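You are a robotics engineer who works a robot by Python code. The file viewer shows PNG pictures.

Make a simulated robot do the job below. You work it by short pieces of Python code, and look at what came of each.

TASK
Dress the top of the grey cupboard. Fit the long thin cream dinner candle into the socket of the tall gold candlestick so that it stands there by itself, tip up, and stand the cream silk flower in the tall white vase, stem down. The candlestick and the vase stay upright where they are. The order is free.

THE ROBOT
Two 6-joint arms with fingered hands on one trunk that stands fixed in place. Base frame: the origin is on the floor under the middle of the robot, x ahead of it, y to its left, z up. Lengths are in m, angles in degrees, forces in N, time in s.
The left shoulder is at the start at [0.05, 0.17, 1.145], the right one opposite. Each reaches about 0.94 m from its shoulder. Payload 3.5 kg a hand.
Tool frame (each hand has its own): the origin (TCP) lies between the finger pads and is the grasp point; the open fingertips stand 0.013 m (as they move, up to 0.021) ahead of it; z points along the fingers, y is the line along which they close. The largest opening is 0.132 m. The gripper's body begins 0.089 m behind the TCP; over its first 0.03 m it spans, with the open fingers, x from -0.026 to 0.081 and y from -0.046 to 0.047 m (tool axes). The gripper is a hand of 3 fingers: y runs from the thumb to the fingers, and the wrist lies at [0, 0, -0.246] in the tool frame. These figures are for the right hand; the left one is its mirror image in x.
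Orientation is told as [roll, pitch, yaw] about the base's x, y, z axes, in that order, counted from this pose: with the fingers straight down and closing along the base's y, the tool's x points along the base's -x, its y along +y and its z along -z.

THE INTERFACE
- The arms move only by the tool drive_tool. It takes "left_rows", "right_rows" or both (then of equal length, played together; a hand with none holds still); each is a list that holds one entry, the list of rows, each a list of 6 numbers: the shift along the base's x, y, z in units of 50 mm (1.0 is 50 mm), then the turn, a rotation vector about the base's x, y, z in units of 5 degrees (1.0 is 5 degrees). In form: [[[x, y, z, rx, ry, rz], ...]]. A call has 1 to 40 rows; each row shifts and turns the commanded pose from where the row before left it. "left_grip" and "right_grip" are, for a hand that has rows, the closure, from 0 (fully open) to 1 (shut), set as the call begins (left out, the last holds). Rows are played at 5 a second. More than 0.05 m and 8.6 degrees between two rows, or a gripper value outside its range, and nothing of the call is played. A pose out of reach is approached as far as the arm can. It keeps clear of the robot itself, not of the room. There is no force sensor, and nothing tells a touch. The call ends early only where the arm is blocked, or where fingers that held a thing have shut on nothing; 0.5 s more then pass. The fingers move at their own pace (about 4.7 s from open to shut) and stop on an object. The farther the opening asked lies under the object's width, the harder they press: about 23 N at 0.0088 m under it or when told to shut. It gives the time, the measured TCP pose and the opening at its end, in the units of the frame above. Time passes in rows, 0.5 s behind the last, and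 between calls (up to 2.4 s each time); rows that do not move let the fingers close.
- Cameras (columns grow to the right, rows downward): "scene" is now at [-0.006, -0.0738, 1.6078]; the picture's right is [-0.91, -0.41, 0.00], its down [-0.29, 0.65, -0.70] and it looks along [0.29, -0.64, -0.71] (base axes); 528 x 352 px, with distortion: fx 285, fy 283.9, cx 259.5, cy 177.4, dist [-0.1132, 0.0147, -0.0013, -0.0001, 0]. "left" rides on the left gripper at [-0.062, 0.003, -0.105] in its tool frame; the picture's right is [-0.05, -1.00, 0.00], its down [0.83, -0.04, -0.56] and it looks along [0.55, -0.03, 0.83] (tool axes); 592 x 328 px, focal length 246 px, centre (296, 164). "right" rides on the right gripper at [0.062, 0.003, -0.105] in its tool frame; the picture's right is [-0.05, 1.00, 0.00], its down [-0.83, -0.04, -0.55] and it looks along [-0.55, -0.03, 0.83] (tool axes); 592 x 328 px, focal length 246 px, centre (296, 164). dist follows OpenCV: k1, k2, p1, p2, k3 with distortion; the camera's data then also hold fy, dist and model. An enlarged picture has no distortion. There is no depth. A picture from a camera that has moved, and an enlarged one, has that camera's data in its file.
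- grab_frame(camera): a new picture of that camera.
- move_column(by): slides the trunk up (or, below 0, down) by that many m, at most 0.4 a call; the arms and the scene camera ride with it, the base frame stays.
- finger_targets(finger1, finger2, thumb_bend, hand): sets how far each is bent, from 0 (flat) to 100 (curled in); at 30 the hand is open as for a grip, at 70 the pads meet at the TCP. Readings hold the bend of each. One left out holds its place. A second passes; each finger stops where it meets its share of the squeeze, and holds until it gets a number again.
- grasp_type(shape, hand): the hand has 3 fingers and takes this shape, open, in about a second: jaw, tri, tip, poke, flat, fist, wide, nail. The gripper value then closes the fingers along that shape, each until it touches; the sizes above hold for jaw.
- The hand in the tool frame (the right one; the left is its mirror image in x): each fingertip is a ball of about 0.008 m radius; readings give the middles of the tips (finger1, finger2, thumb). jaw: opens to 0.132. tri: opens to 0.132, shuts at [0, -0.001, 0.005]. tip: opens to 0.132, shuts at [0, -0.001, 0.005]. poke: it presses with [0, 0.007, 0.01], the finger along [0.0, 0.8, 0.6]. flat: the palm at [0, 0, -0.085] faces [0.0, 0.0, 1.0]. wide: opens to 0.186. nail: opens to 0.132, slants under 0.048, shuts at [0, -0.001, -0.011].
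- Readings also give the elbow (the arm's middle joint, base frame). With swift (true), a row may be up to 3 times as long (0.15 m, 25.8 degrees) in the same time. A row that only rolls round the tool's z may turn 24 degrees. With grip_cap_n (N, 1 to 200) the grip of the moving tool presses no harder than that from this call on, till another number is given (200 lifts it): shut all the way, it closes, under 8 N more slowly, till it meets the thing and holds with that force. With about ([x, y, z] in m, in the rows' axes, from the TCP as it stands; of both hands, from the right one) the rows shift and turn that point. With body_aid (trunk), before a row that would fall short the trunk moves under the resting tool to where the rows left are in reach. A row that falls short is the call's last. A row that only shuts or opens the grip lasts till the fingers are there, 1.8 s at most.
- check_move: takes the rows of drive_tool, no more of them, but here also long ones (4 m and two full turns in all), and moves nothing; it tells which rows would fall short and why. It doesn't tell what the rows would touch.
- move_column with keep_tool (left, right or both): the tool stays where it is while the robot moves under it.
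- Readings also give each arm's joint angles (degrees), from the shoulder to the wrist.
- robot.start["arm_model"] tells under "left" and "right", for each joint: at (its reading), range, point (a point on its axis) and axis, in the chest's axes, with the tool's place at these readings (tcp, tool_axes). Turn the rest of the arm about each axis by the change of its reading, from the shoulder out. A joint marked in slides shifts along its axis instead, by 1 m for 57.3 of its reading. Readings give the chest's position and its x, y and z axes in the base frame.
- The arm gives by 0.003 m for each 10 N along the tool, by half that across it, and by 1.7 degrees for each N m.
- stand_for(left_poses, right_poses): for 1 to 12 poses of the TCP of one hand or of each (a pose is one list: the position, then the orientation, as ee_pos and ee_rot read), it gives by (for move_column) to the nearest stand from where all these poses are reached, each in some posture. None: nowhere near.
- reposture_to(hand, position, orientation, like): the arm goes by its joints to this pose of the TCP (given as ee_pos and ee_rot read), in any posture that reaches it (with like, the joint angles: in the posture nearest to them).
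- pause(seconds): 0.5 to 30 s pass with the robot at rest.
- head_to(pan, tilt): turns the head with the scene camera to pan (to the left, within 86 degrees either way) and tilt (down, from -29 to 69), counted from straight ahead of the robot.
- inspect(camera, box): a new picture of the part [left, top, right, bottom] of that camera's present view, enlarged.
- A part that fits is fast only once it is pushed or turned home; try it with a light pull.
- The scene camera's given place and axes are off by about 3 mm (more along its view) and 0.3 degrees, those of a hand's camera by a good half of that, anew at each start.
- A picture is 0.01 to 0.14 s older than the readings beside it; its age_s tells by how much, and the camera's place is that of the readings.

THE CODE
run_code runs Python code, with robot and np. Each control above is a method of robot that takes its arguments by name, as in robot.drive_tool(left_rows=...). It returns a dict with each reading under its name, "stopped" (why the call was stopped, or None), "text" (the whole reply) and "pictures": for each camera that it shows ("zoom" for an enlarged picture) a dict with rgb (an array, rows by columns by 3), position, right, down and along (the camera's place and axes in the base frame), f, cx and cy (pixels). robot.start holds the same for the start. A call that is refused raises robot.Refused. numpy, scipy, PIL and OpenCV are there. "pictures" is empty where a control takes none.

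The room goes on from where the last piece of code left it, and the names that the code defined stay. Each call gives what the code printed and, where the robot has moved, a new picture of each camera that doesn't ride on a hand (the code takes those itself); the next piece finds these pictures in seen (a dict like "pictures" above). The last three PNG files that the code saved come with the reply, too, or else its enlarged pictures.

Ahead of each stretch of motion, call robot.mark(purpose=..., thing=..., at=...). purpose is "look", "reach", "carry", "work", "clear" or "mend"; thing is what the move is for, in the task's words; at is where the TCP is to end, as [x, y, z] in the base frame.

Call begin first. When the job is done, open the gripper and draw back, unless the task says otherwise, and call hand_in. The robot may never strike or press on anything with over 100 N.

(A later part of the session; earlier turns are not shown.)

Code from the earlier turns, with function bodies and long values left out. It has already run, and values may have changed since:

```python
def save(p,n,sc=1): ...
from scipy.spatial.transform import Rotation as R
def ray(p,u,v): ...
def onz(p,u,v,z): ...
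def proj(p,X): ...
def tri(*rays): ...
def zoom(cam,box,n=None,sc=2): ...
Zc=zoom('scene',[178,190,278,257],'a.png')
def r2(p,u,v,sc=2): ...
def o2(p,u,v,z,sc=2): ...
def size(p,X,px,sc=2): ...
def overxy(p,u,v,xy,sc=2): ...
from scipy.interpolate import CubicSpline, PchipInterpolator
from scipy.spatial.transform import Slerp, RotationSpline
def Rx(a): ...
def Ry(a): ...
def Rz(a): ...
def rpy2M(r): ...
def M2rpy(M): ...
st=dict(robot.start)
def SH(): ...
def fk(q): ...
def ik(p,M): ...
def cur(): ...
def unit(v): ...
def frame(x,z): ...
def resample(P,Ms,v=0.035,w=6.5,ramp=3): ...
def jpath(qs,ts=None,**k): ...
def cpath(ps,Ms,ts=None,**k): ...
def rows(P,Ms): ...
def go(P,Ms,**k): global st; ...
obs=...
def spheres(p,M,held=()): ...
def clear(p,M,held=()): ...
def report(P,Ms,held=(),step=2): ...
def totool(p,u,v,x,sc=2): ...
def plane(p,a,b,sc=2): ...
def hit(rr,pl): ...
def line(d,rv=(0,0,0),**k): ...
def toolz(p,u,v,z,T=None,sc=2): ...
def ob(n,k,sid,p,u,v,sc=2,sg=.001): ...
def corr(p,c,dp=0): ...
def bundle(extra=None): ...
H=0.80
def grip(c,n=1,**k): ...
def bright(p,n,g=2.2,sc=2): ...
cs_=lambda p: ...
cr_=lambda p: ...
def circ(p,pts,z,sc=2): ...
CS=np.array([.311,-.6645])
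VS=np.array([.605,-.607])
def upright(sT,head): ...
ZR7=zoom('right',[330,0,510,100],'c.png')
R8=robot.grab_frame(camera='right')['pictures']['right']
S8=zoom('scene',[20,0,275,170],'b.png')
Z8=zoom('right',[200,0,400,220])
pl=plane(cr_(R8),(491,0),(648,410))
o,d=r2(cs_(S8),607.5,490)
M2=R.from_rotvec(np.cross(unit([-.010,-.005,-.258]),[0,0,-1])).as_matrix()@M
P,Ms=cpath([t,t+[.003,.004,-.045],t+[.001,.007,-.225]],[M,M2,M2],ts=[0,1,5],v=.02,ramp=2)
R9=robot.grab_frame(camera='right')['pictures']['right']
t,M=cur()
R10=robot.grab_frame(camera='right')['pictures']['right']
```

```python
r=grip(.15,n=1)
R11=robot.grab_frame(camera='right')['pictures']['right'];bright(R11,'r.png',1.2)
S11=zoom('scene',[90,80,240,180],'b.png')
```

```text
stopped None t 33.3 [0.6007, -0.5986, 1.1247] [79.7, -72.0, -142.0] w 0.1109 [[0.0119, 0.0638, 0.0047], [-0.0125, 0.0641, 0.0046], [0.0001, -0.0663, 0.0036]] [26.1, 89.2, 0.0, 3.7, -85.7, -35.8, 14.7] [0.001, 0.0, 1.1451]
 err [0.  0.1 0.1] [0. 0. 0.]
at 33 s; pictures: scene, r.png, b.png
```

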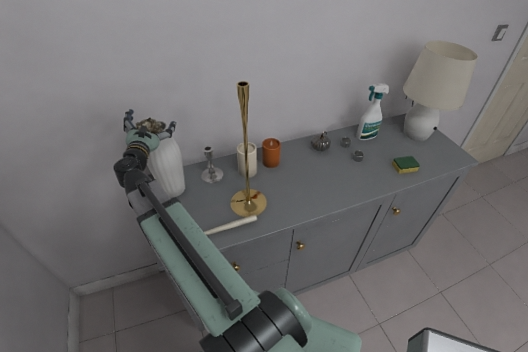

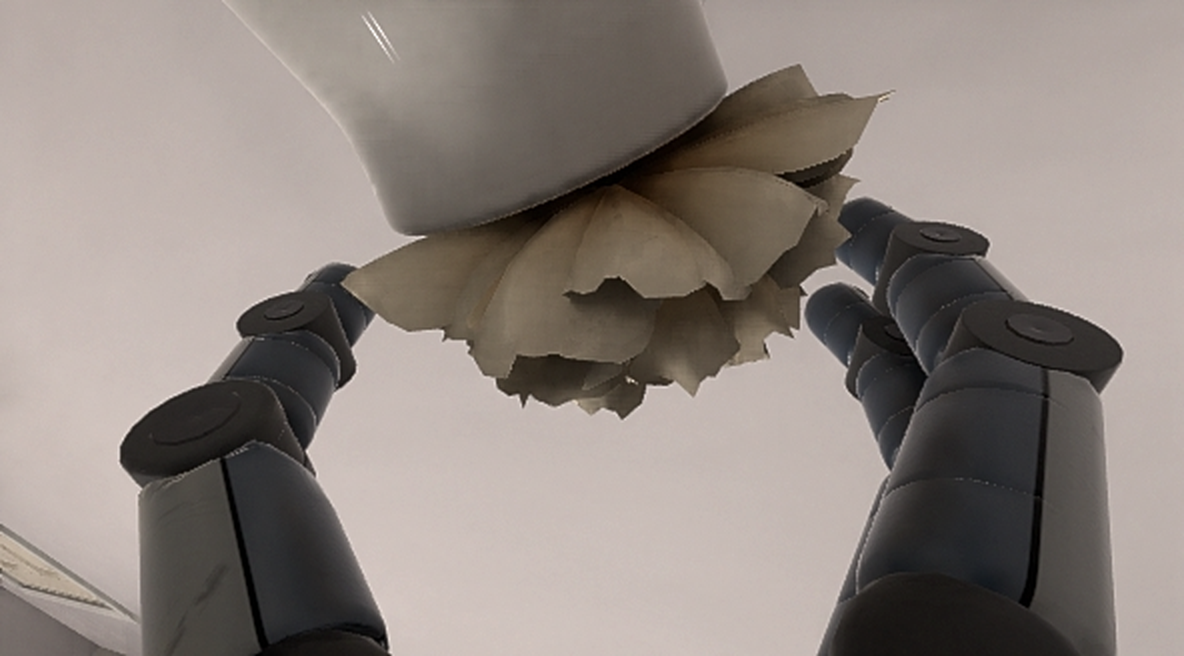

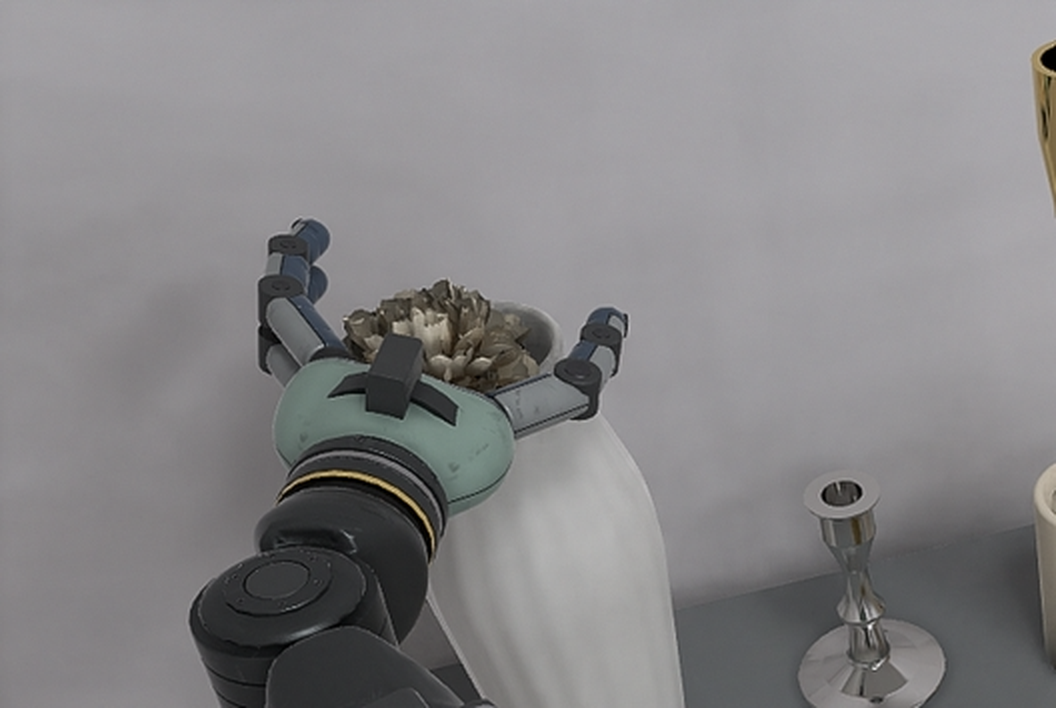

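```python
ob('cb','r','r7',ZR7,165,252,sg=.002)
C,dp,X=bundle(extra=lambda X:[(X['cb'][2]-X['wr'][2]-.003)/.003])
cb,wr=X['cb'].copy(),X['wr'].copy()
ca=unit(np.r_[(wr-cb)[:2],0]);Mc=frame(ca,[0,0,-1]);gc=cb+ca*.088;gc[2]=H+.0145
prec=gc+[0,0,.07];qc=ik(prec,Mc);print(gc,qc)
t,M=cur()
obs['bloom']=((t+M@[.02,.003,-.022])[:2],.05,1.085,1.135)
b1=t-M[:,2]*.068+[0,0,.02];qb=ik(b1,M);print(qb)
P1,M1=cpath([t,t-M[:,2]*.03+[0,0,.003],b1],[M,M,M],v=.003,ramp=0)
Q=PchipInterpolator([0,1,2,3],np.array([qb,[21,104,.44,-62,-64,3],[32,104,.44,-22,-90,-10],qc]))(np.linspace(0,3,200))
F=[fk(q) for q in Q]
P,Ms=resample(list(P1)+[f[0] for f in F[1:]],list(M1)+[f[1] for f in F[1:]],v=.03,w=6.5)
report(P,Ms,step=1)
```

```text
chi2 10.154933109706356 dof 30
{'s': array([-0.0015, -0.0014,  0.0022,  0.0013, -0.0042,  0.0018]), 'r': array([-0.0006,  0.0003,  0.0015, -0.0008, -0.0017, -0.0017]), 'l': array([ 0.0001,  0.0001,  0.0002, -0.0006,  0.0008,  0.    ])}
cb [ 0.2538 -0.6086  0.8114] [0.0012 0.0018 0.0029]
k1 [ 0.2739 -0.4697  0.6617] [0.0019 0.0022 0.0044]
k2 [ 0.0916 -0.6516  0.6595] [0.0026 0.0036 0.0051]
nk [ 0.0657 -0.8987  0.8419] [0.0017 0.002  0.0028]
pet [ 0.0385 -0.87    0.811 ] [0.002  0.0034 0.0035]
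sil [ 0.5104 -0.7388  0.934 ] [0.0034 0.0058 0.005 ]
tea [-0.0089 -1.0805  0.8254] [0.0025 0.0041 0.0032]
we [ 0.4293 -0.4311  0.805 ] [0.0014 0.0014 0.0027]
wr [ 0.424  -0.4372  0.8074] [0.0014 0.0014 0.0027]
[]
[ 0.3158 -0.5462  0.8145] [ 54.808   88.0963   0.4606   0.     -88.0963 -10.0035]
[ 20.7433  92.1644   0.4303 -82.7321 -41.3909  10.8364]
0 [ 0.601 -0.599  1.125] [  80.  -72. -142.] [ 26.04  89.11   0.48 -85.82 -35.81  14.86] ('bloom', np.float64(-0.027))
1 [ 0.597 -0.592  1.125] [  80.  -72. -142.] [ 25.52  89.15   0.48 -85.8  -36.34  14.85] ('bloom', np.float64(-0.027))
2 [ 0.59  -0.579  1.128] [  80.  -72. -142.] [ 24.45  89.44   0.47 -85.52 -37.42  14.51] ('bloom', np.float64(-0.025))
3 [ 0.58  -0.56   1.134] [  80.  -72. -142.] [ 22.8   90.26   0.45 -84.65 -39.14  13.41] ('bloom', np.float64(-0.02))
4 [ 0.568 -0.539  1.15 ] [  80.  -72. -142.] [ 20.74  92.32   0.43 -82.63 -41.57  10.79] ('bloom', np.float64(-0.008))
5 [ 0.555 -0.546  1.175] [  81.  -69. -147.] [ 20.75  95.69   0.43 -80.01 -45.67   9.65] ('bloom', np.float64(0.018))
6 [ 0.537 -0.553  1.196] [  78.  -65. -149.] [ 20.79  99.49   0.44 -75.62 -50.97   7.94] ('bloom', np.float64(0.043))
7 [ 0.52  -0.555  1.201] [  71.  -61. -147.] [ 20.86 102.4    0.44 -70.23 -56.46   5.96] ('bloom', np.float64(0.053))
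8 [ 0.506 -0.554  1.189] [  62.  -58. -142.] [ 20.95 103.82   0.44 -64.73 -61.56   3.98] ('bloom', np.float64(0.046))
9 [ 0.495 -0.55   1.166] [  52.  -55. -136.] [ 21.15 104.     0.44 -59.6  -66.1    2.11] ('bloom', np.float64(0.034))
10 [ 0.481 -0.546  1.142] [  43.  -52. -131.] [ 21.84 104.     0.44 -54.63 -70.32   0.15] ('bloom', np.float64(0.032))
11 [ 0.467 -0.541  1.12 ] [  35.  -49. -127.] [ 22.83 104.     0.44 -49.66 -74.35  -1.83] ('bloom', np.float64(0.043))
12 [ 0.454 -0.535  1.098] [  28.  -45. -123.] [ 24.04 104.     0.44 -44.63 -78.2   -3.78] ('bloom', np.float64(0.048))
13 [ 0.441 -0.527  1.078] [  22.  -40. -120.] [ 25.46 104.     0.44 -39.5  -81.87  -5.68] ('bloom', np.float64(0.059))
14 [ 0.429 -0.518  1.06 ] [  17.  -35. -118.] [ 27.11 104.     0.44 -34.18 -85.28  -7.47] ('bloom', np.float64(0.069))
15 [ 0.418 -0.509  1.044] [  13.  -30. -117.] [ 29.12 104.     0.44 -28.53 -88.24  -9.05] ('bloom', np.float64(0.08))
16 [ 0.411 -0.504  1.031] [  11.  -24. -117.] [ 31.83 104.     0.44 -22.33 -89.99 -10.  ] ('bloom', np.float64(0.087))
17 [ 0.404 -0.507  1.015] [  11.  -18. -119.] [ 35.54 103.02   0.44 -16.23 -89.98 -10.  ] ('bloom', np.float64(0.092))
18 [ 0.391 -0.514  0.99 ] [   9.  -13. -122.] [ 39.6  100.56   0.44 -11.21 -89.87 -10.  ] ('vase', np.float64(0.098))
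19 [ 0.377 -0.521  0.965] [   7.   -9. -124.] [ 43.24  97.8    0.45  -7.62 -89.65 -10.  ] ('vase', np.float64(0.105))
20 [ 0.361 -0.529  0.941] [   5.   -6. -127.] [ 46.65  94.99   0.45  -4.83 -89.34 -10.  ] ('pole', np.float64(0.087))
21 [ 0.344 -0.536  0.918] [   3.   -3. -130.] [ 49.95  92.19   0.46  -2.59 -88.92 -10.  ] ('pole', np.float64(0.069))
22 [ 0.33  -0.541  0.901] [   1.   -1. -132.] [ 52.39  90.13   0.46  -1.19 -88.54 -10.  ] ('pole', np.float64(0.057))
23 [ 0.321 -0.545  0.89 ] [   0.   -0. -134.] [ 54.    88.77   0.46  -0.38 -88.25 -10.  ] ('pole', np.float64(0.047))
24 [ 0.316 -0.546  0.885] [  -0.    0. -135.] [ 54.81  88.1    0.46   0.   -88.1  -10.  ] ('pole', np.float64(0.042))
at 33 s; pictures: none, as the robot has not moved
```

```python
def bl(p,m,w):
    c,r,z0,z1=obs['bloom']
    S=[((x,y,z),.011) for x,sg in ((.012,1),(-.012,1),(0,-1)) for y,z in ((sg*w,.003),(sg*(w+.005),-.016),(sg*(.035+w/2),-.048))]+[((.062,0,-.107),.02),((0,0,-.115),.028)]
    return round(min(np.hypot(max(0,np.linalg.norm((p+m@x)[:2]-c)-r),max(0,(p+m@x)[2]-z1,z0-(p+m@x)[2]))-rr for x,rr in S),3)
Q=PchipInterpolator([0,1,2,3],np.array([qb,[20,100,.432,-62,-63,3],[31,101,.435,-22,-89,-10],qc]))(np.linspace(0,3,200))
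F=[fk(q) for q in Q]
k=14
PA,MA=resample(list(P1)+[f[0] for f in F[1:k+1]],list(M1)+[f[1] for f in F[1:k+1]],v=.022,w=6.5,ramp=1)
PB,MB=resample([f[0] for f in F[k:]],[f[1] for f in F[k:]],v=.03,w=6.5,ramp=2)
a=np.array([bl(p,m,.064) for p,m in zip(PA,MA)]);b=np.array([min(bl(p,m,.064),bl(p,m,.03)) for p,m in zip(PB,MB)]);print(a,b)
ck=robot.check_move(right_rows=[rows(PA,MA)+rows(PB,MB)])['text'];print(ck)
assert a.min()>-.002 and b.min()>.015 and ck.startswith('every row')
go(PA,MA)
robot.mark(purpose='reach',thing='long thin cream dinner candle',at=gc.round(3).tolist())
go(PB,MB,right_grip=.68)
R12=robot.grab_frame(camera='right')['pictures']['right'];bright(R12,'r.png',1.2);T12=cur()
S12=zoom('scene',[90,70,285,200],'b.png')
```

```text
[-0.    -0.003 -0.005  0.001  0.012  0.022  0.027] [ 0.014  0.019  0.022  0.017  0.01  -0.004  0.005  0.018  0.033  0.047
  0.063  0.08   0.087  0.096  0.113  0.135  0.162  0.183  0.194  0.2  ]
every row is in reach
right fingertips at the last pose, as now bent (base frame): [[0.369, -0.583, 0.879], [0.352, -0.6, 0.88], [0.268, -0.5, 0.88]]
Traceback (most recent call last):
  File "code33", line 13, in <module>
    assert a.min()>-.002 and b.min()>.015 and ck.startswith('every row')
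           ^^^^^^^^^^^^^^^^^^^^^^^^^^^^^^^^^^^^^^^^^^^^^^^^^^^^^^^^^^^^^
AssertionError
at 33 s; pictures: scene
```

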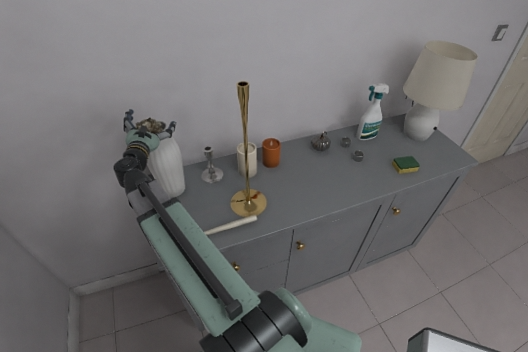

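```python
b1=t-M[:,2]*.07+[0,0,.065];qb=ik(b1,M);print(qb)
P1,M1=cpath([t,b1],[M,M],v=.003,ramp=0)
Q=PchipInterpolator([0,1,2,3],np.array([qb,[19,105,.43,-62,-66,1],[30,103,.433,-22,-91,-10],qc]))(np.linspace(0,3,200))
F=[fk(q) for q in Q]
PA,MA=resample(P1,M1,v=.022,w=6.5,ramp=1)
PB,MB=resample([f[0] for f in F],[f[1] for f in F],v=.03,w=6.5,ramp=2)
a=np.array([bl(p,m,.064) for p,m in zip(PA,MA)]);b=np.array([min(bl(p,m,.064),bl(p,m,.03)) for p,m in zip(PB,MB)]);print(a,b)
ck=robot.check_move(right_rows=[rows(PA,MA)+rows(PB,MB)])['text'];print(ck)
assert a.min()>-.002 and b.min()>.015 and ck.startswith('every row')
go(PA,MA)
robot.mark(purpose='reach',thing='long thin cream dinner candle',at=gc.round(3).tolist())
go(PB,MB,right_grip=.68)
R12=robot.grab_frame(camera='right')['pictures']['right'];bright(R12,'r.png',1.2);T12=cur()
S12=zoom('scene',[90,70,285,200],'b.png')
```

```text
[ 20.5678  98.1503   0.4328 -76.2431 -42.658    2.0881]
[-0.    -0.001  0.008  0.01   0.019  0.033  0.04 ] [0.039 0.047 0.061 0.068 0.06  0.047 0.032 0.021 0.03  0.042 0.055 0.067
 0.08  0.09  0.1   0.116 0.138 0.163 0.184 0.194 0.2  ]
every row is in reach
right fingertips at the last pose, as now bent (base frame): [[0.369, -0.584, 0.879], [0.352, -0.601, 0.879], [0.268, -0.5, 0.88]]
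stopped None t 35.0 [0.5654, -0.537, 1.1919] [79.5, -71.9, -141.8] w 0.111 [[0.0119, 0.0638, 0.0047], [-0.0125, 0.0641, 0.0046], [0.0001, -0.0663, 0.0036]] [20.6, 98.2, 0.0, 0.6, -76.0, -42.6, 1.9] [0.0009, 0.0001, 1.1451]
 err [-2.2783 -0.0004 -1.6677] [ 0.1105 -0.0405  0.0098]
stopped None t 39.5 [0.3164, -0.5478, 0.8834] [0.1, -0.2, -134.7] w 0.0419 [[0.0117, 0.0297, 0.0052], [-0.0124, 0.0292, 0.0047], [0.0001, -0.0304, 0.0043]] [54.8, 88.3, 0.0, 2.3, -0.1, -88.1, -10.0] [0.0008, -0.0002, 1.1451]
 err [ 0.6098 -1.6153 -1.1   ] [-0.2124  0.0698  0.1047]
at 39 s; pictures: scene, r.png, b.png
```

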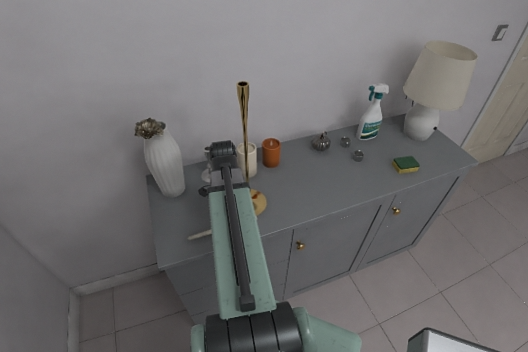

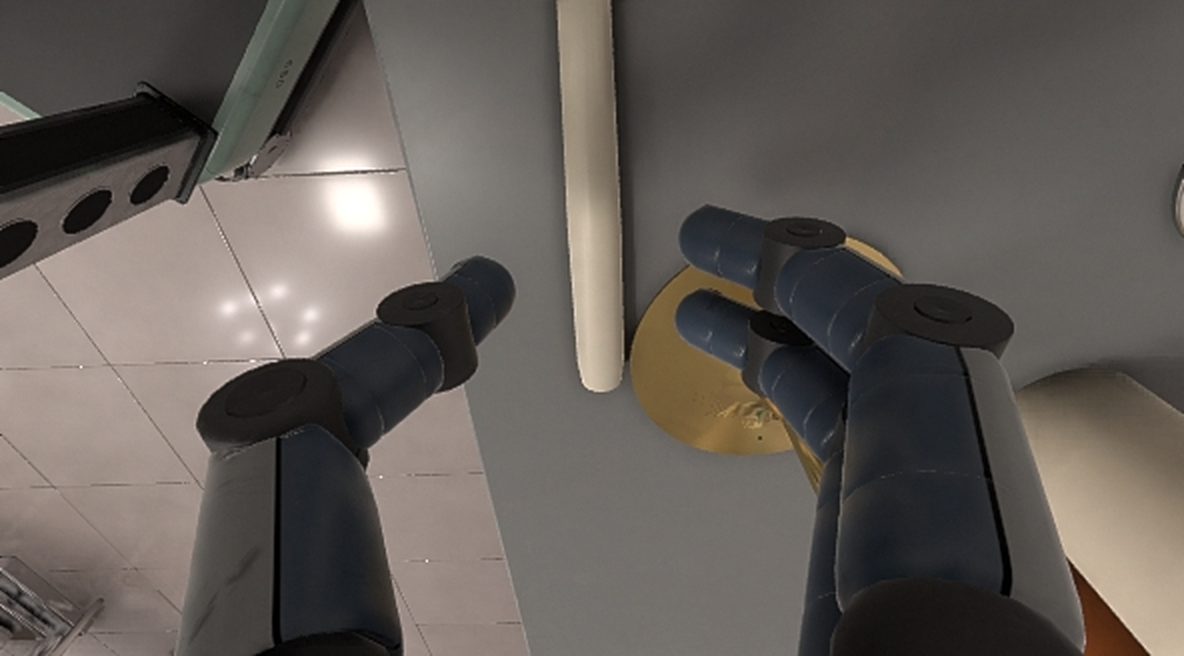

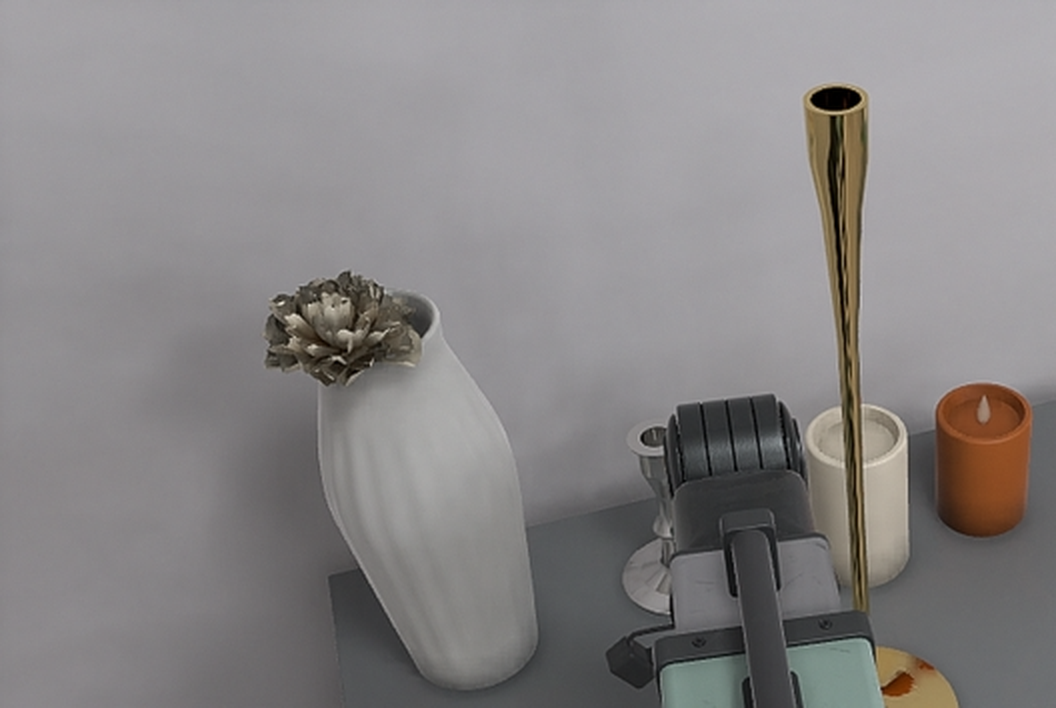

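```python
ZR12=zoom('right',[250,150,350,205],'a.png')
ZR12b=zoom('right',[190,0,410,205],'b.png')
def edges(p,v,u0,u1,thr=None):
    g=p['rgb'][v-1:v+2,u0:u1].astype(float).mean(0)[:,0];d=np.diff(g)
    def sub(i):
        w=np.abs(d[i-1:i+2]);return u0+1+(w@np.arange(i-1,i+2))/w.sum()
    return sub(np.argmax(d)),sub(np.argmin(d))
t,M=cur()
print(M.T@(ZR12b['position']-t))
for v in range(10,310,20):
    a,b=edges(ZR12b,v,240,340);A=onz(cr_(ZR12b),a,v+.5,H+.0105);B=onz(cr_(ZR12b),b,v+.5,H+.0105)
    print(v,round(a,1),round(b,1),M.T@((A+B)/2-t),round(np.linalg.norm(A-B),4))
```

```text
[ 0.061   0.0026 -0.1059]
10 262.0 305.0 [ 0.0567 -0.0007  0.0727] 0.0163
30 263.0 306.0 [ 0.0501 -0.0007  0.0727] 0.0167
50 263.9 307.0 [ 0.0432 -0.0008  0.0727] 0.0172
70 264.8 308.1 [ 0.036  -0.0008  0.0728] 0.0177
90 265.8 309.0 [ 0.0283 -0.0008  0.0728] 0.0181
110 266.8 310.0 [ 0.0203 -0.0008  0.0728] 0.0186
130 267.8 310.8 [ 0.0118 -0.0009  0.0729] 0.0191
150 268.7 311.7 [ 0.0028 -0.001   0.0729] 0.0196
170 269.6 312.6 [-0.0067 -0.001   0.0729] 0.0202
190 270.9 312.9 [-0.0167 -0.0012  0.073 ] 0.0203
210 272.1 313.7 [-0.0274 -0.0012  0.073 ] 0.0207
230 273.8 313.9 [-0.0388 -0.0013  0.073 ] 0.0206
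250 275.0 314.2 [-0.051  -0.0014  0.0731] 0.0209
270 276.8 315.0 [-0.064  -0.0013  0.0731] 0.021
290 278.3 314.9 [-0.0779 -0.0015  0.0732] 0.0209
at 39 s; pictures: a.png, b.png
```

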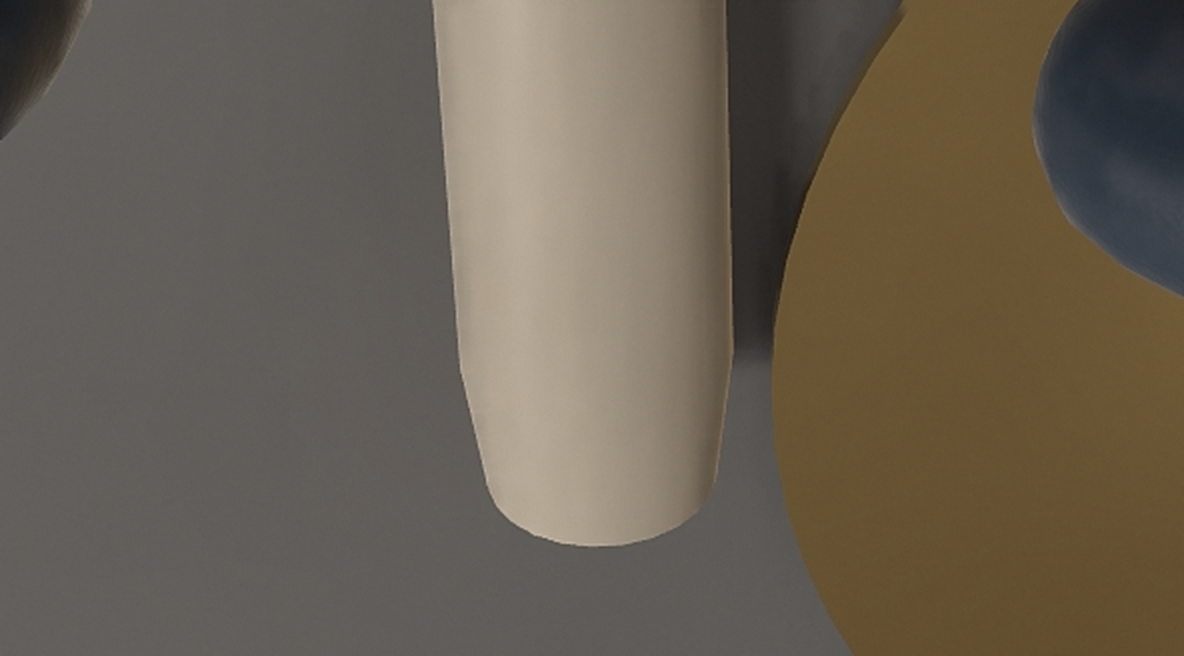

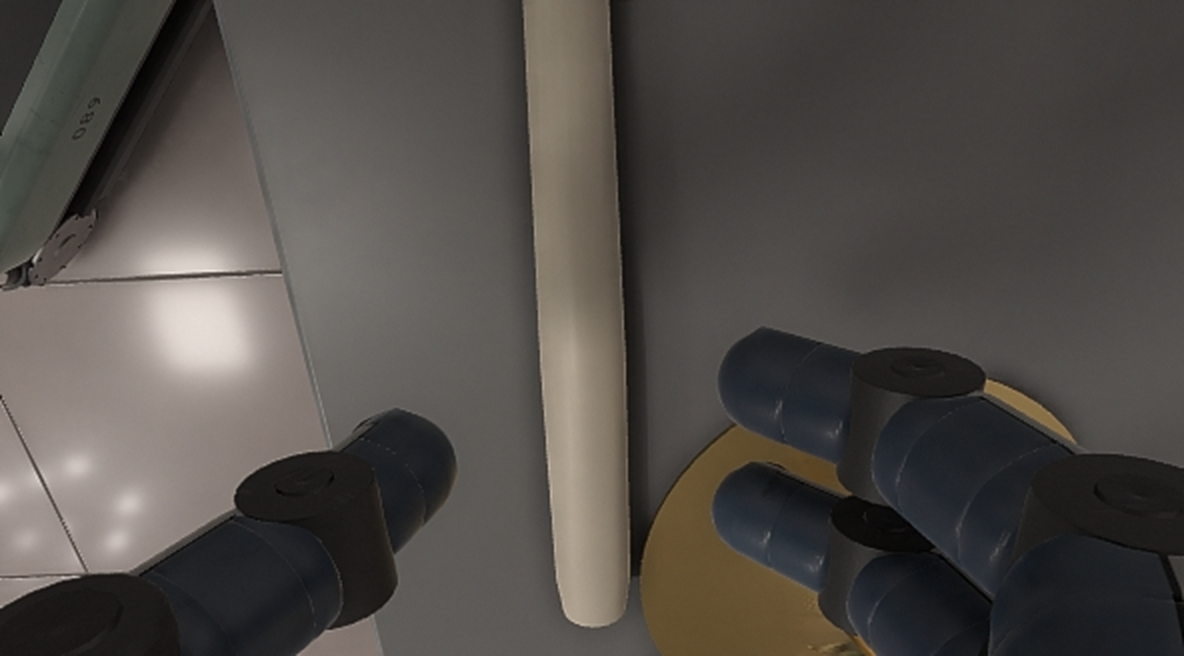

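```python
ob('cb','r','r12',ZR12,601,478,sg=.002)
C,dp,X=bundle(extra=lambda X:[(X['cb'][2]-X['wr'][2]-.003)/.003])
cT=M.T@(X['cb']-ZR12['position']-dp['r12'])+[.062,.003,-.105];print(cT,M.T@(X['cb']-t))
assert .069<cT[2]<.077
go(*line(M@[-.006,-.0005,cT[2]-.0040],v=.018,ramp=2),right_grip=.72)
R13=robot.grab_frame(camera='right')['pictures']['right'];bright(R13,'a.png',1.3);ZR13b=zoom('right',[160,0,440,260]);T13=cur()
r=grip(1.0,grip_cap_n=20)
R14=robot.grab_frame(camera='right')['pictures']['right'];bright(R14,'r.png',1.3)
```

```text
chi2 10.243039490727963 dof 32
{'s': array([-0.0014, -0.0014,  0.0025,  0.0013, -0.0041,  0.002 ]), 'r': array([-0.0008,  0.0003,  0.0017, -0.0009, -0.0018, -0.0015]), 'l': array([ 0.0001,  0.0002,  0.0002, -0.0007,  0.0008,  0.0001])}
cb [ 0.2536 -0.6087  0.8114] [0.0011 0.0012 0.0024]
k1 [ 0.2738 -0.4699  0.6617] [0.0018 0.0021 0.0042]
k2 [ 0.0916 -0.6516  0.6596] [0.0025 0.0034 0.0049]
nk [ 0.0656 -0.8986  0.8419] [0.0016 0.0019 0.0028]
pet [ 0.0384 -0.8699  0.811 ] [0.0019 0.0033 0.0035]
sil [ 0.5101 -0.7388  0.9341] [0.0033 0.0058 0.005 ]
tea [-0.0091 -1.0803  0.8253] [0.0024 0.004  0.0032]
we [ 0.4292 -0.4312  0.805 ] [0.0012 0.0012 0.0026]
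wr [ 0.4239 -0.4374  0.8073] [0.0012 0.0012 0.0026]
[]
[-0.0863 -0.0014  0.0732] [-0.0872 -0.0019  0.0723]
stopped None t 41.0 [0.312, -0.5507, 0.8149] [0.1, -0.3, -134.7] w 0.0378 [[0.0115, 0.0257, 0.0054], [-0.0119, 0.026, 0.0067], [-0.001, -0.0278, 0.0043]] [55.5, 79.8, 0.0, 2.8, -0.2, -79.7, -10.8] [0.0007, -0.0002, 1.1451]
 err [0.2597 1.2696 0.635 ] [-0.0711  0.0703 -0.    ]
stopped None t 42.8 [0.312, -0.5509, 0.8148] [0.1, -0.3, -134.7] w 0.0177 [[0.0119, 0.0143, 0.005], [-0.0118, 0.0139, 0.005], [-0.0002, -0.0173, 0.0024]] [55.5, 79.8, 0.0, 2.8, -0.2, -79.6, -10.8] [0.0007, -0.0002, 1.1451]
 err [ 0.  -0.2 -0.1] [0. 0. 0.]
at 43 s; pictures: scene, a.png, r.png
```

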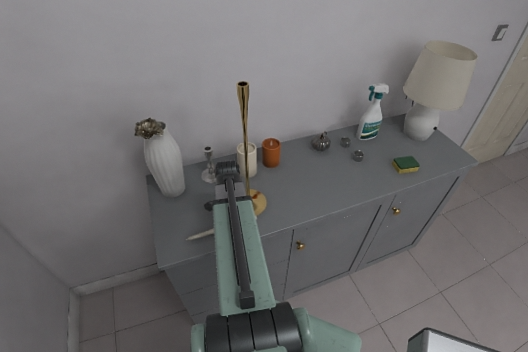

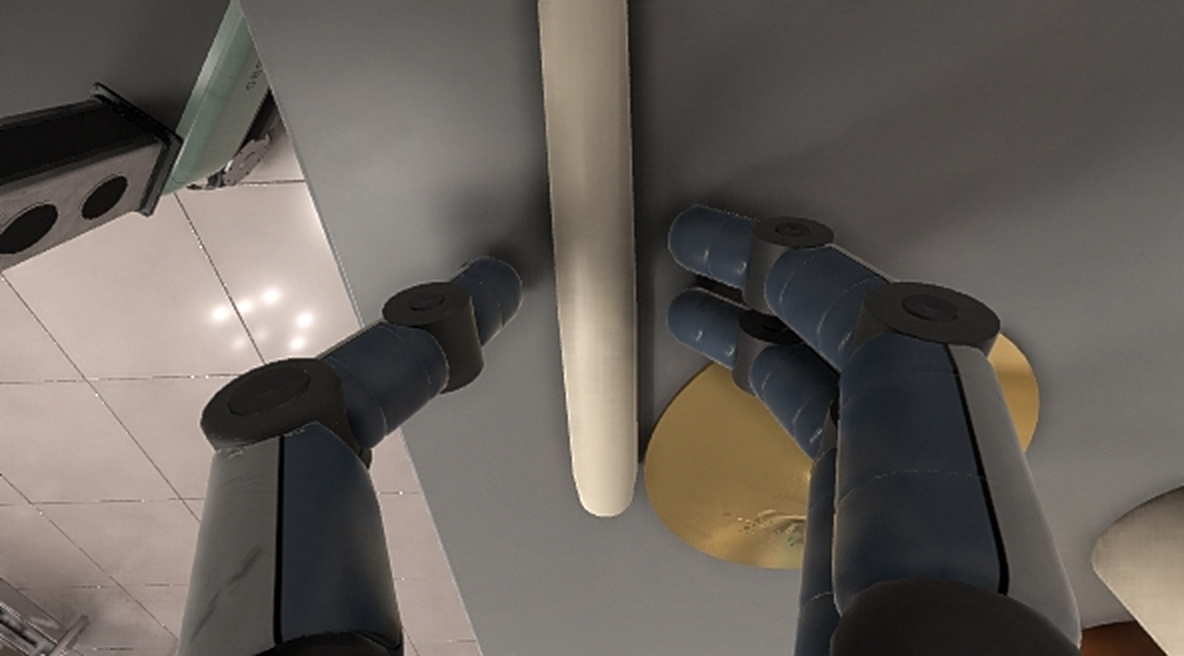

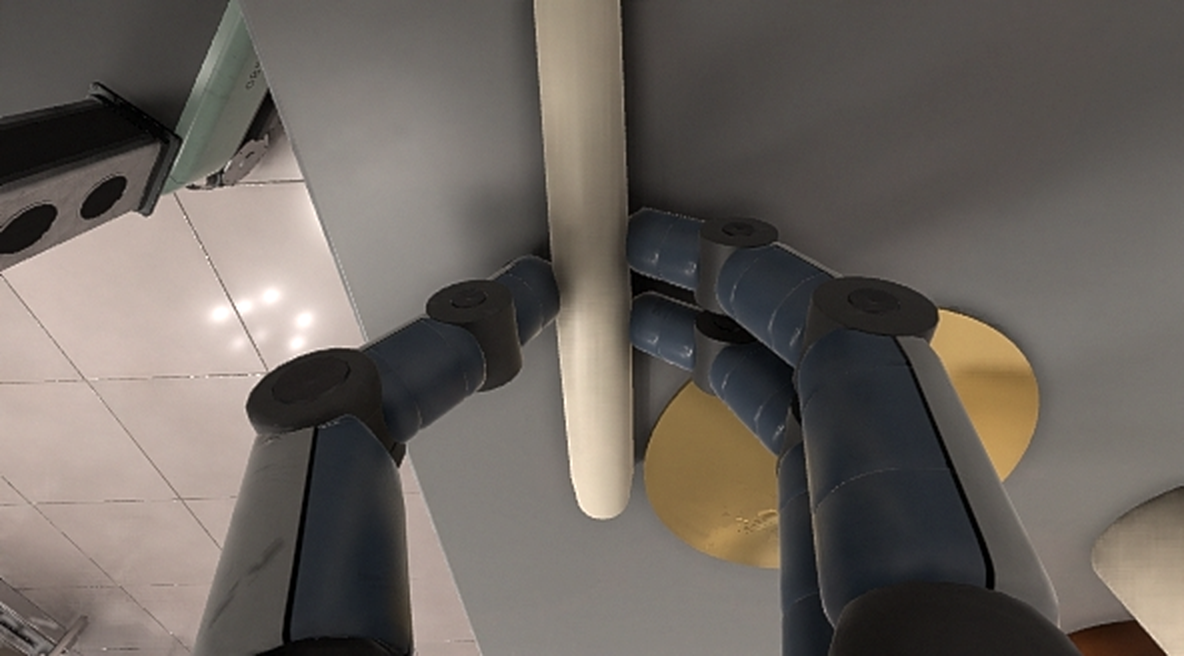

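```python
t,M=cur()
print('stick foot',circ(cs_(Zc),[(562,140),(585,70),(640,20),(870,25),(915,70),(934,130),(915,195),(870,240),(700,274),(630,247),(580,197)],H+.0025))
print('stick foot',circ(cr_(ZR7),[(192,380),(225,225),(330,80),(700,35),(769,220),(740,370),(560,560),(410,605),(240,520)],H+.0025))
ZR14=zoom('right',[250,215,350,270]);ZR14b=zoom('right',[160,0,440,270])
bT=np.array([-.081,-.0015,.003]);heldc=[(bT+[k,0,0],.011) for k in np.linspace(.008,.245,16)]
def cup(head): return frame([0,0,1],[np.cos(np.radians(head)),np.sin(np.radians(head)),0])
Mi=cup(-11);pi_=np.r_[CS,1.269+.03]-Mi@bT;print(pi_,ik(pi_,Mi),ik(pi_-[0,0,.07],Mi))
sl=Slerp([0,1],R.from_matrix([M,Mi]))
ps=[t,t+[-.006,.012,.05],[.285,-.515,1.02],[.28,-.535,1.2],[.29,-.585,1.355],pi_]
P,Ms=cpath(ps,sl([0,0,.3,.68,.96,1]).as_matrix(),ts=[0,.5,2,3.6,5,5.9],v=.026,w=5,ramp=3)
report(P,Ms,heldc)
print(robot.check_move(right_rows=[rows(P,Ms)[:40]])['text'])
```

```text
stick foot (array([ 0.3104, -0.6645]), np.float64(0.06567951435032181), np.float64(0.0004126477958457525))
stick foot (array([ 0.3105, -0.664 ]), np.float64(0.06599513740358393), np.float64(0.0009377677139903867))
[ 0.3078 -0.6654  1.38  ] [ 87.9445 117.5703   0.506   83.8741 -78.4488  28.1905] [ 87.9445 110.1061   0.4777  85.4424 -77.7529  20.5953]
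0 [ 0.312 -0.551  0.815] [   0.   -0. -135.] [ 55.34  79.56   0.47  -0.28 -79.41 -10.59] ('foot', np.float64(0.003))
2 [ 0.31  -0.546  0.833] [   0.   -0. -135.] [ 55.22  81.71   0.46  -0.28 -81.55 -10.48] ('foot', np.float64(0.017))
4 [ 0.304 -0.536  0.877] [   0.   -0. -135.] [ 55.26  87.04   0.45   0.03 -86.79 -10.41] ('pole', np.float64(0.053))
6 [ 0.297 -0.526  0.926] [   3.    6. -138.] [ 58.96  93.3    0.42   6.43 -91.27 -10.73] ('pole', np.float64(0.059))
8 [ 0.29  -0.519  0.966] [   7.   14. -141.] [ 64.24  98.     0.41  15.28 -94.21 -10.38] ('pole', np.float64(0.063))
10 [ 0.286 -0.515  1.004] [  10.   23. -145.] [ 69.61 101.95   0.4   24.38 -96.93  -8.98] ('pole', np.float64(0.066))
12 [ 0.284 -0.516  1.05 ] [  13.   31. -147.] [ 74.79 106.09   0.39  33.73 -99.87  -5.93] ('pole', np.float64(0.067))
14 [ 0.282 -0.52   1.094] [  16.   40. -150.] [  79.61  109.27    0.4    43.18 -101.57   -1.81] ('pole', np.float64(0.067))
16 [ 0.281 -0.525  1.139] [  18.   49. -153.] [  83.82  111.73    0.4    52.48 -101.87    3.2 ] ('pole', np.float64(0.067))
18 [ 0.28  -0.532  1.184] [  20.   57. -155.] [  87.24  113.92    0.4    61.36 -100.7     9.02] ('pole', np.float64(0.067))
20 [ 0.281 -0.541  1.234] [  23.   66. -157.] [ 89.66 116.25   0.41  69.45 -97.92  15.58] ('pole', np.float64(0.066))
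22 [ 0.283 -0.553  1.284] [  25.   75. -159.] [ 90.86 118.5    0.41  76.03 -93.41  22.04] ('pole', np.float64(0.059))
24 [ 0.287 -0.569  1.332] [  26.   83. -161.] [ 90.9  120.38   0.42  80.87 -87.47  27.69] ('pole', np.float64(0.067))
26 [ 0.294 -0.605  1.367] [  28.   88. -162.] [ 89.72 120.27   0.45  83.22 -81.94  29.99] ('pole', np.float64(0.041))
28 [ 0.304 -0.647  1.379] [  28.   90. -163.] [ 88.42 118.51   0.49  83.82 -79.13  29.03] ('pole', np.float64(0.025))
code37:12: UserWarning: Gimbal lock detected. Setting third angle to zero since it is not possible to uniquely determine all angles.
  report(P,Ms,heldc)
30 [ 0.308 -0.665  1.38 ] [-169.   90.    0.] [ 87.94 117.57   0.51  83.87 -78.45  28.19] ('pole', np.float64(0.026))
right hand would fall short: row 7, 8, 9, 10, 12 (row 7: joint 3 at its end (1 is at the shoulder); short by 0.015 m and 3.0 degrees; another posture of the arm reaches the last pose; with body_aid the robot looks for a place from which the rows are in reach)
right fingertips at the last pose, as now bent (base frame): [[0.308, -0.68, 1.392], [0.308, -0.68, 1.368], [0.312, -0.649, 1.38]]
at 43 s; pictures: scene, 093_zoom.png, 094_zoom.png
```

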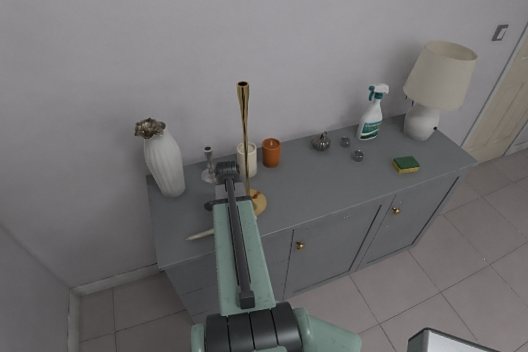

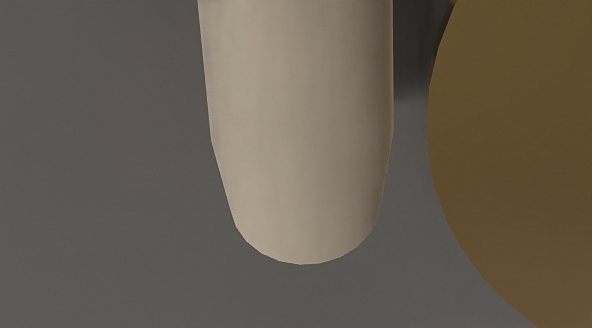

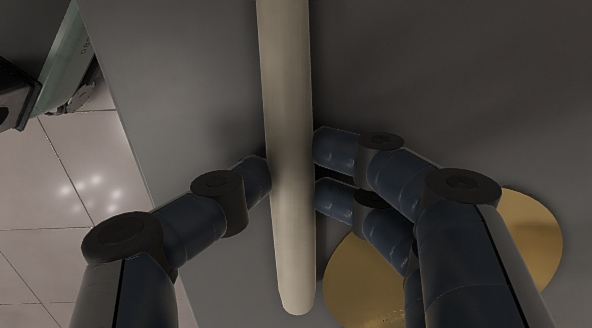

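```python
import warnings;warnings.filterwarnings('ignore')
CS=np.array([.3105,-.6642]);pi_=np.r_[CS,1.269+.03]-Mi@bT
qa=ik(t,M);ql=ik(t+[-.004,.012,.05],M);qi=ik(pi_,Mi)
P,Ms=jpath([qa,ql,[62,107,.43,12,-101,-8],[80,122,.43,48,-106,6],[90,123,.45,79,-89,26],qi],ts=[0,.45,2,3.6,5,5.8],v=.026,w=5,ramp=3)
report(P,Ms,heldc)
ck=robot.check_move(right_rows=[rows(P,Ms)[:40]])['text'];print(ck)
```

```text
0 [ 0.312 -0.551  0.815] [   0.   -0. -135.] [ 55.34  79.56   0.47  -0.28 -79.41 -10.59] ('foot', np.float64(0.003))
2 [ 0.311 -0.545  0.833] [  -0.   -0. -135.] [ 55.05  81.7    0.46  -0.28 -81.67 -10.45] ('foot', np.float64(0.017))
4 [ 0.308 -0.538  0.877] [   0.   -0. -135.] [ 54.95  87.14   0.45  -0.17 -86.77 -10.04] ('pole', np.float64(0.052))
6 [ 0.304 -0.535  0.929] [   2.    2. -137.] [ 56.22  93.76   0.44   1.96 -92.25  -9.57] ('pole', np.float64(0.054))
8 [ 0.301 -0.532  0.98 ] [   4.    5. -139.] [ 58.68 100.45   0.43   6.16 -97.23  -8.98] ('pole', np.float64(0.055))
10 [ 0.299 -0.531  1.032] [   8.   10. -140.] [  61.98  106.96    0.43   11.96 -100.98   -8.01] ('pole', np.float64(0.054))
12 [ 0.298 -0.533  1.083] [  13.   17. -143.] [  66.52  112.72    0.43   20.24 -103.2    -5.52] ('pole', np.float64(0.051))
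14 [ 0.296 -0.532  1.131] [  17.   26. -145.] [  71.61  117.33    0.43   29.91 -104.73   -1.9 ] ('pole', np.float64(0.052))
16 [ 0.292 -0.529  1.176] [  21.   35. -146.] [  76.66  120.74    0.43   40.24 -105.72    2.41] ('pole', np.float64(0.058))
18 [ 0.291 -0.524  1.212] [  23.   44. -147.] [  80.99  122.14    0.43   50.57 -105.8     7.34] ('pole', np.float64(0.064))
20 [ 0.294 -0.531  1.245] [  25.   53. -149.] [  84.21  122.51    0.43   59.2  -103.14   12.65] ('pole', np.float64(0.061))
22 [ 0.294 -0.543  1.28 ] [  28.   62. -150.] [ 86.85 122.76   0.44  66.78 -99.13  17.83] ('pole', np.float64(0.063))
24 [ 0.293 -0.559  1.318] [  32.   71. -151.] [ 88.97 122.93   0.44  73.7  -94.25  22.65] ('pole', np.float64(0.066))
26 [ 0.292 -0.581  1.36 ] [  44.   80. -143.] [ 89.99 122.91   0.45  79.76 -87.94  26.36] ('pole', np.float64(0.056))
28 [ 0.298 -0.628  1.379] [  56.   87. -133.] [ 89.24 120.13   0.48  83.12 -82.1   27.88] ('pole', np.float64(0.031))
30 [ 0.305 -0.659  1.38 ] [  63.   90. -128.] [ 88.26 118.     0.5   83.87 -79.09  28.19] ('pole', np.float64(0.026))
31 [ 0.307 -0.665  1.38 ] [-169.   90.    0.] [ 88.01 117.59   0.51  83.9  -78.51  28.2 ] ('pole', np.float64(0.026))
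every row is in reach
right fingertips at the last pose, as now bent (base frame): [[0.308, -0.68, 1.392], [0.308, -0.68, 1.368], [0.311, -0.649, 1.38]]
at 43 s; pictures: scene
```

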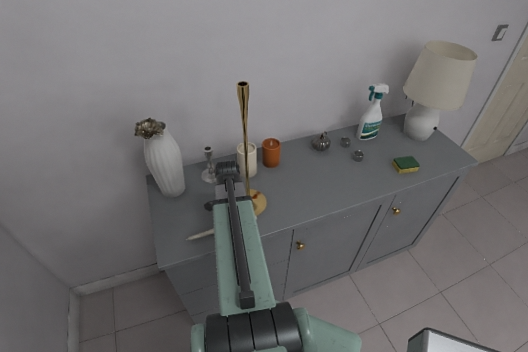

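```python
robot.mark(purpose='carry',thing='long thin cream dinner candle',at=pi_.round(3).tolist())
go(*resample(P[:5],Ms[:5],v=.02,w=5,ramp=2))
Z=zoom('right',[160,0,440,270]);print([np.round(np.array(edges(Z,v,240,330))-edges(ZR14b,v,240,330),1) for v in (20,80,260,290)])
assert st['right_width']>.015 and abs(np.array(edges(Z,80,240,330))-edges(ZR14b,80,240,330)).max()<3
go(*resample(P[4:28],Ms[4:28],v=.026,w=5,ramp=2))
R15=robot.grab_frame(camera='right')['pictures']['right'];bright(R15,'r.png',1.2);T15=cur()
S15=zoom('scene',[150,0,360,140],'b.png')
```

```text
stopped None t 44.4 [0.3063, -0.5378, 0.8797] [0.2, -0.3, -134.7] w 0.017 [[0.0119, 0.0143, 0.005], [-0.0118, 0.0139, 0.005], [-0.0002, -0.0173, 0.0024]] [55.0, 87.5, 0.0, 1.6, -0.2, -87.3, -10.3] [0.0007, -0.0002, 1.1451]
 err [-1.2052  0.4671  2.2421] [0.0474 0.1386 0.1971]
[array([ 0.1, -0.1]), array([ 0. , -0.1]), array([-0.1, -0.2]), array([-0.2, -0.6])]
stopped None t 49.9 [0.2944, -0.6036, 1.3734] [49.0, 83.7, -139.3] w 0.017 [[0.0119, 0.0143, 0.005], [-0.0118, 0.0139, 0.005], [-0.0002, -0.0173, 0.0024]] [89.9, 121.9, 0.0, 2.7, 82.0, -85.0, 27.8] [0.0005, -0.0003, 1.1451]
 err [-0.2196 -0.667   0.0021] [ 0.3793 -0.0855  0.0167]
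at 50 s; pictures: scene, r.png, b.png
```

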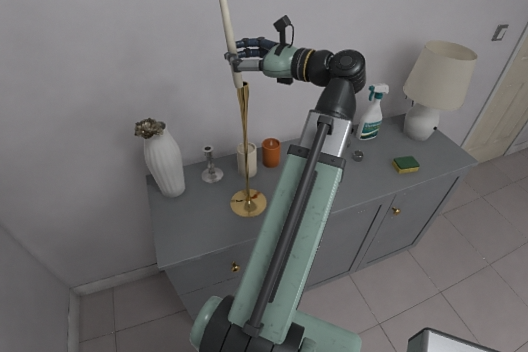

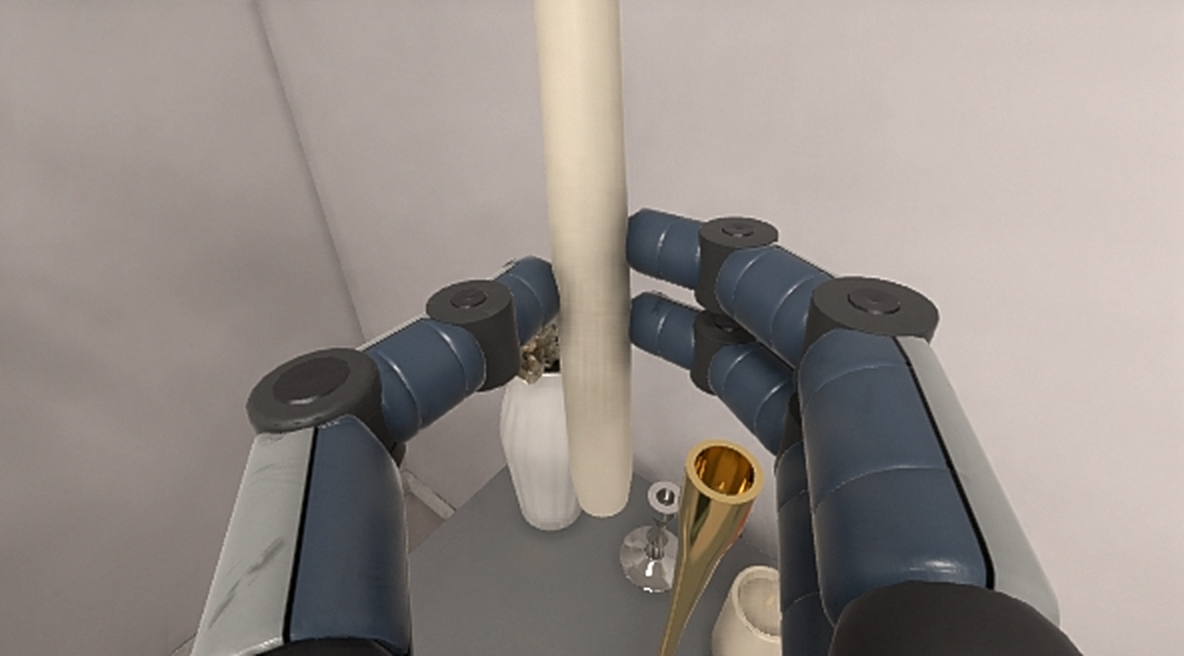

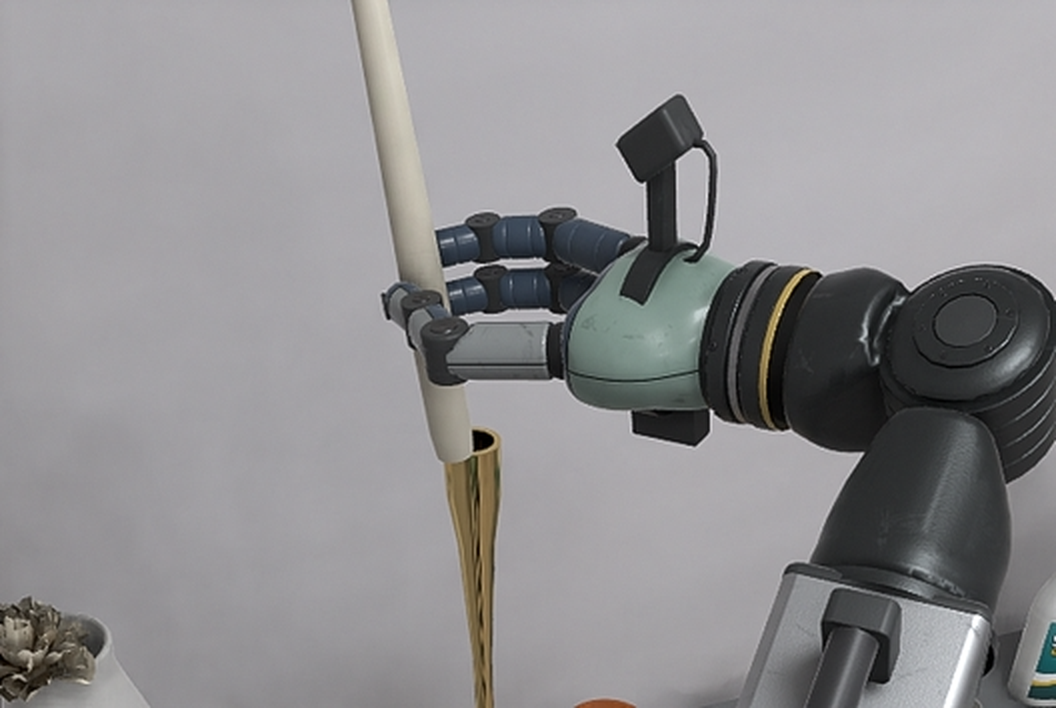

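```python
ZR15=zoom('right',[280,210,390,270],'a.png')
ZS15=zoom('scene',[200,55,288,114],'b.png')
ZS15b=zoom('scene',[160,0,310,100],'c.png')
ZR15b=zoom('right',[160,0,440,270])
```

```text
at 50 s; pictures: a.png, b.png, c.png
```

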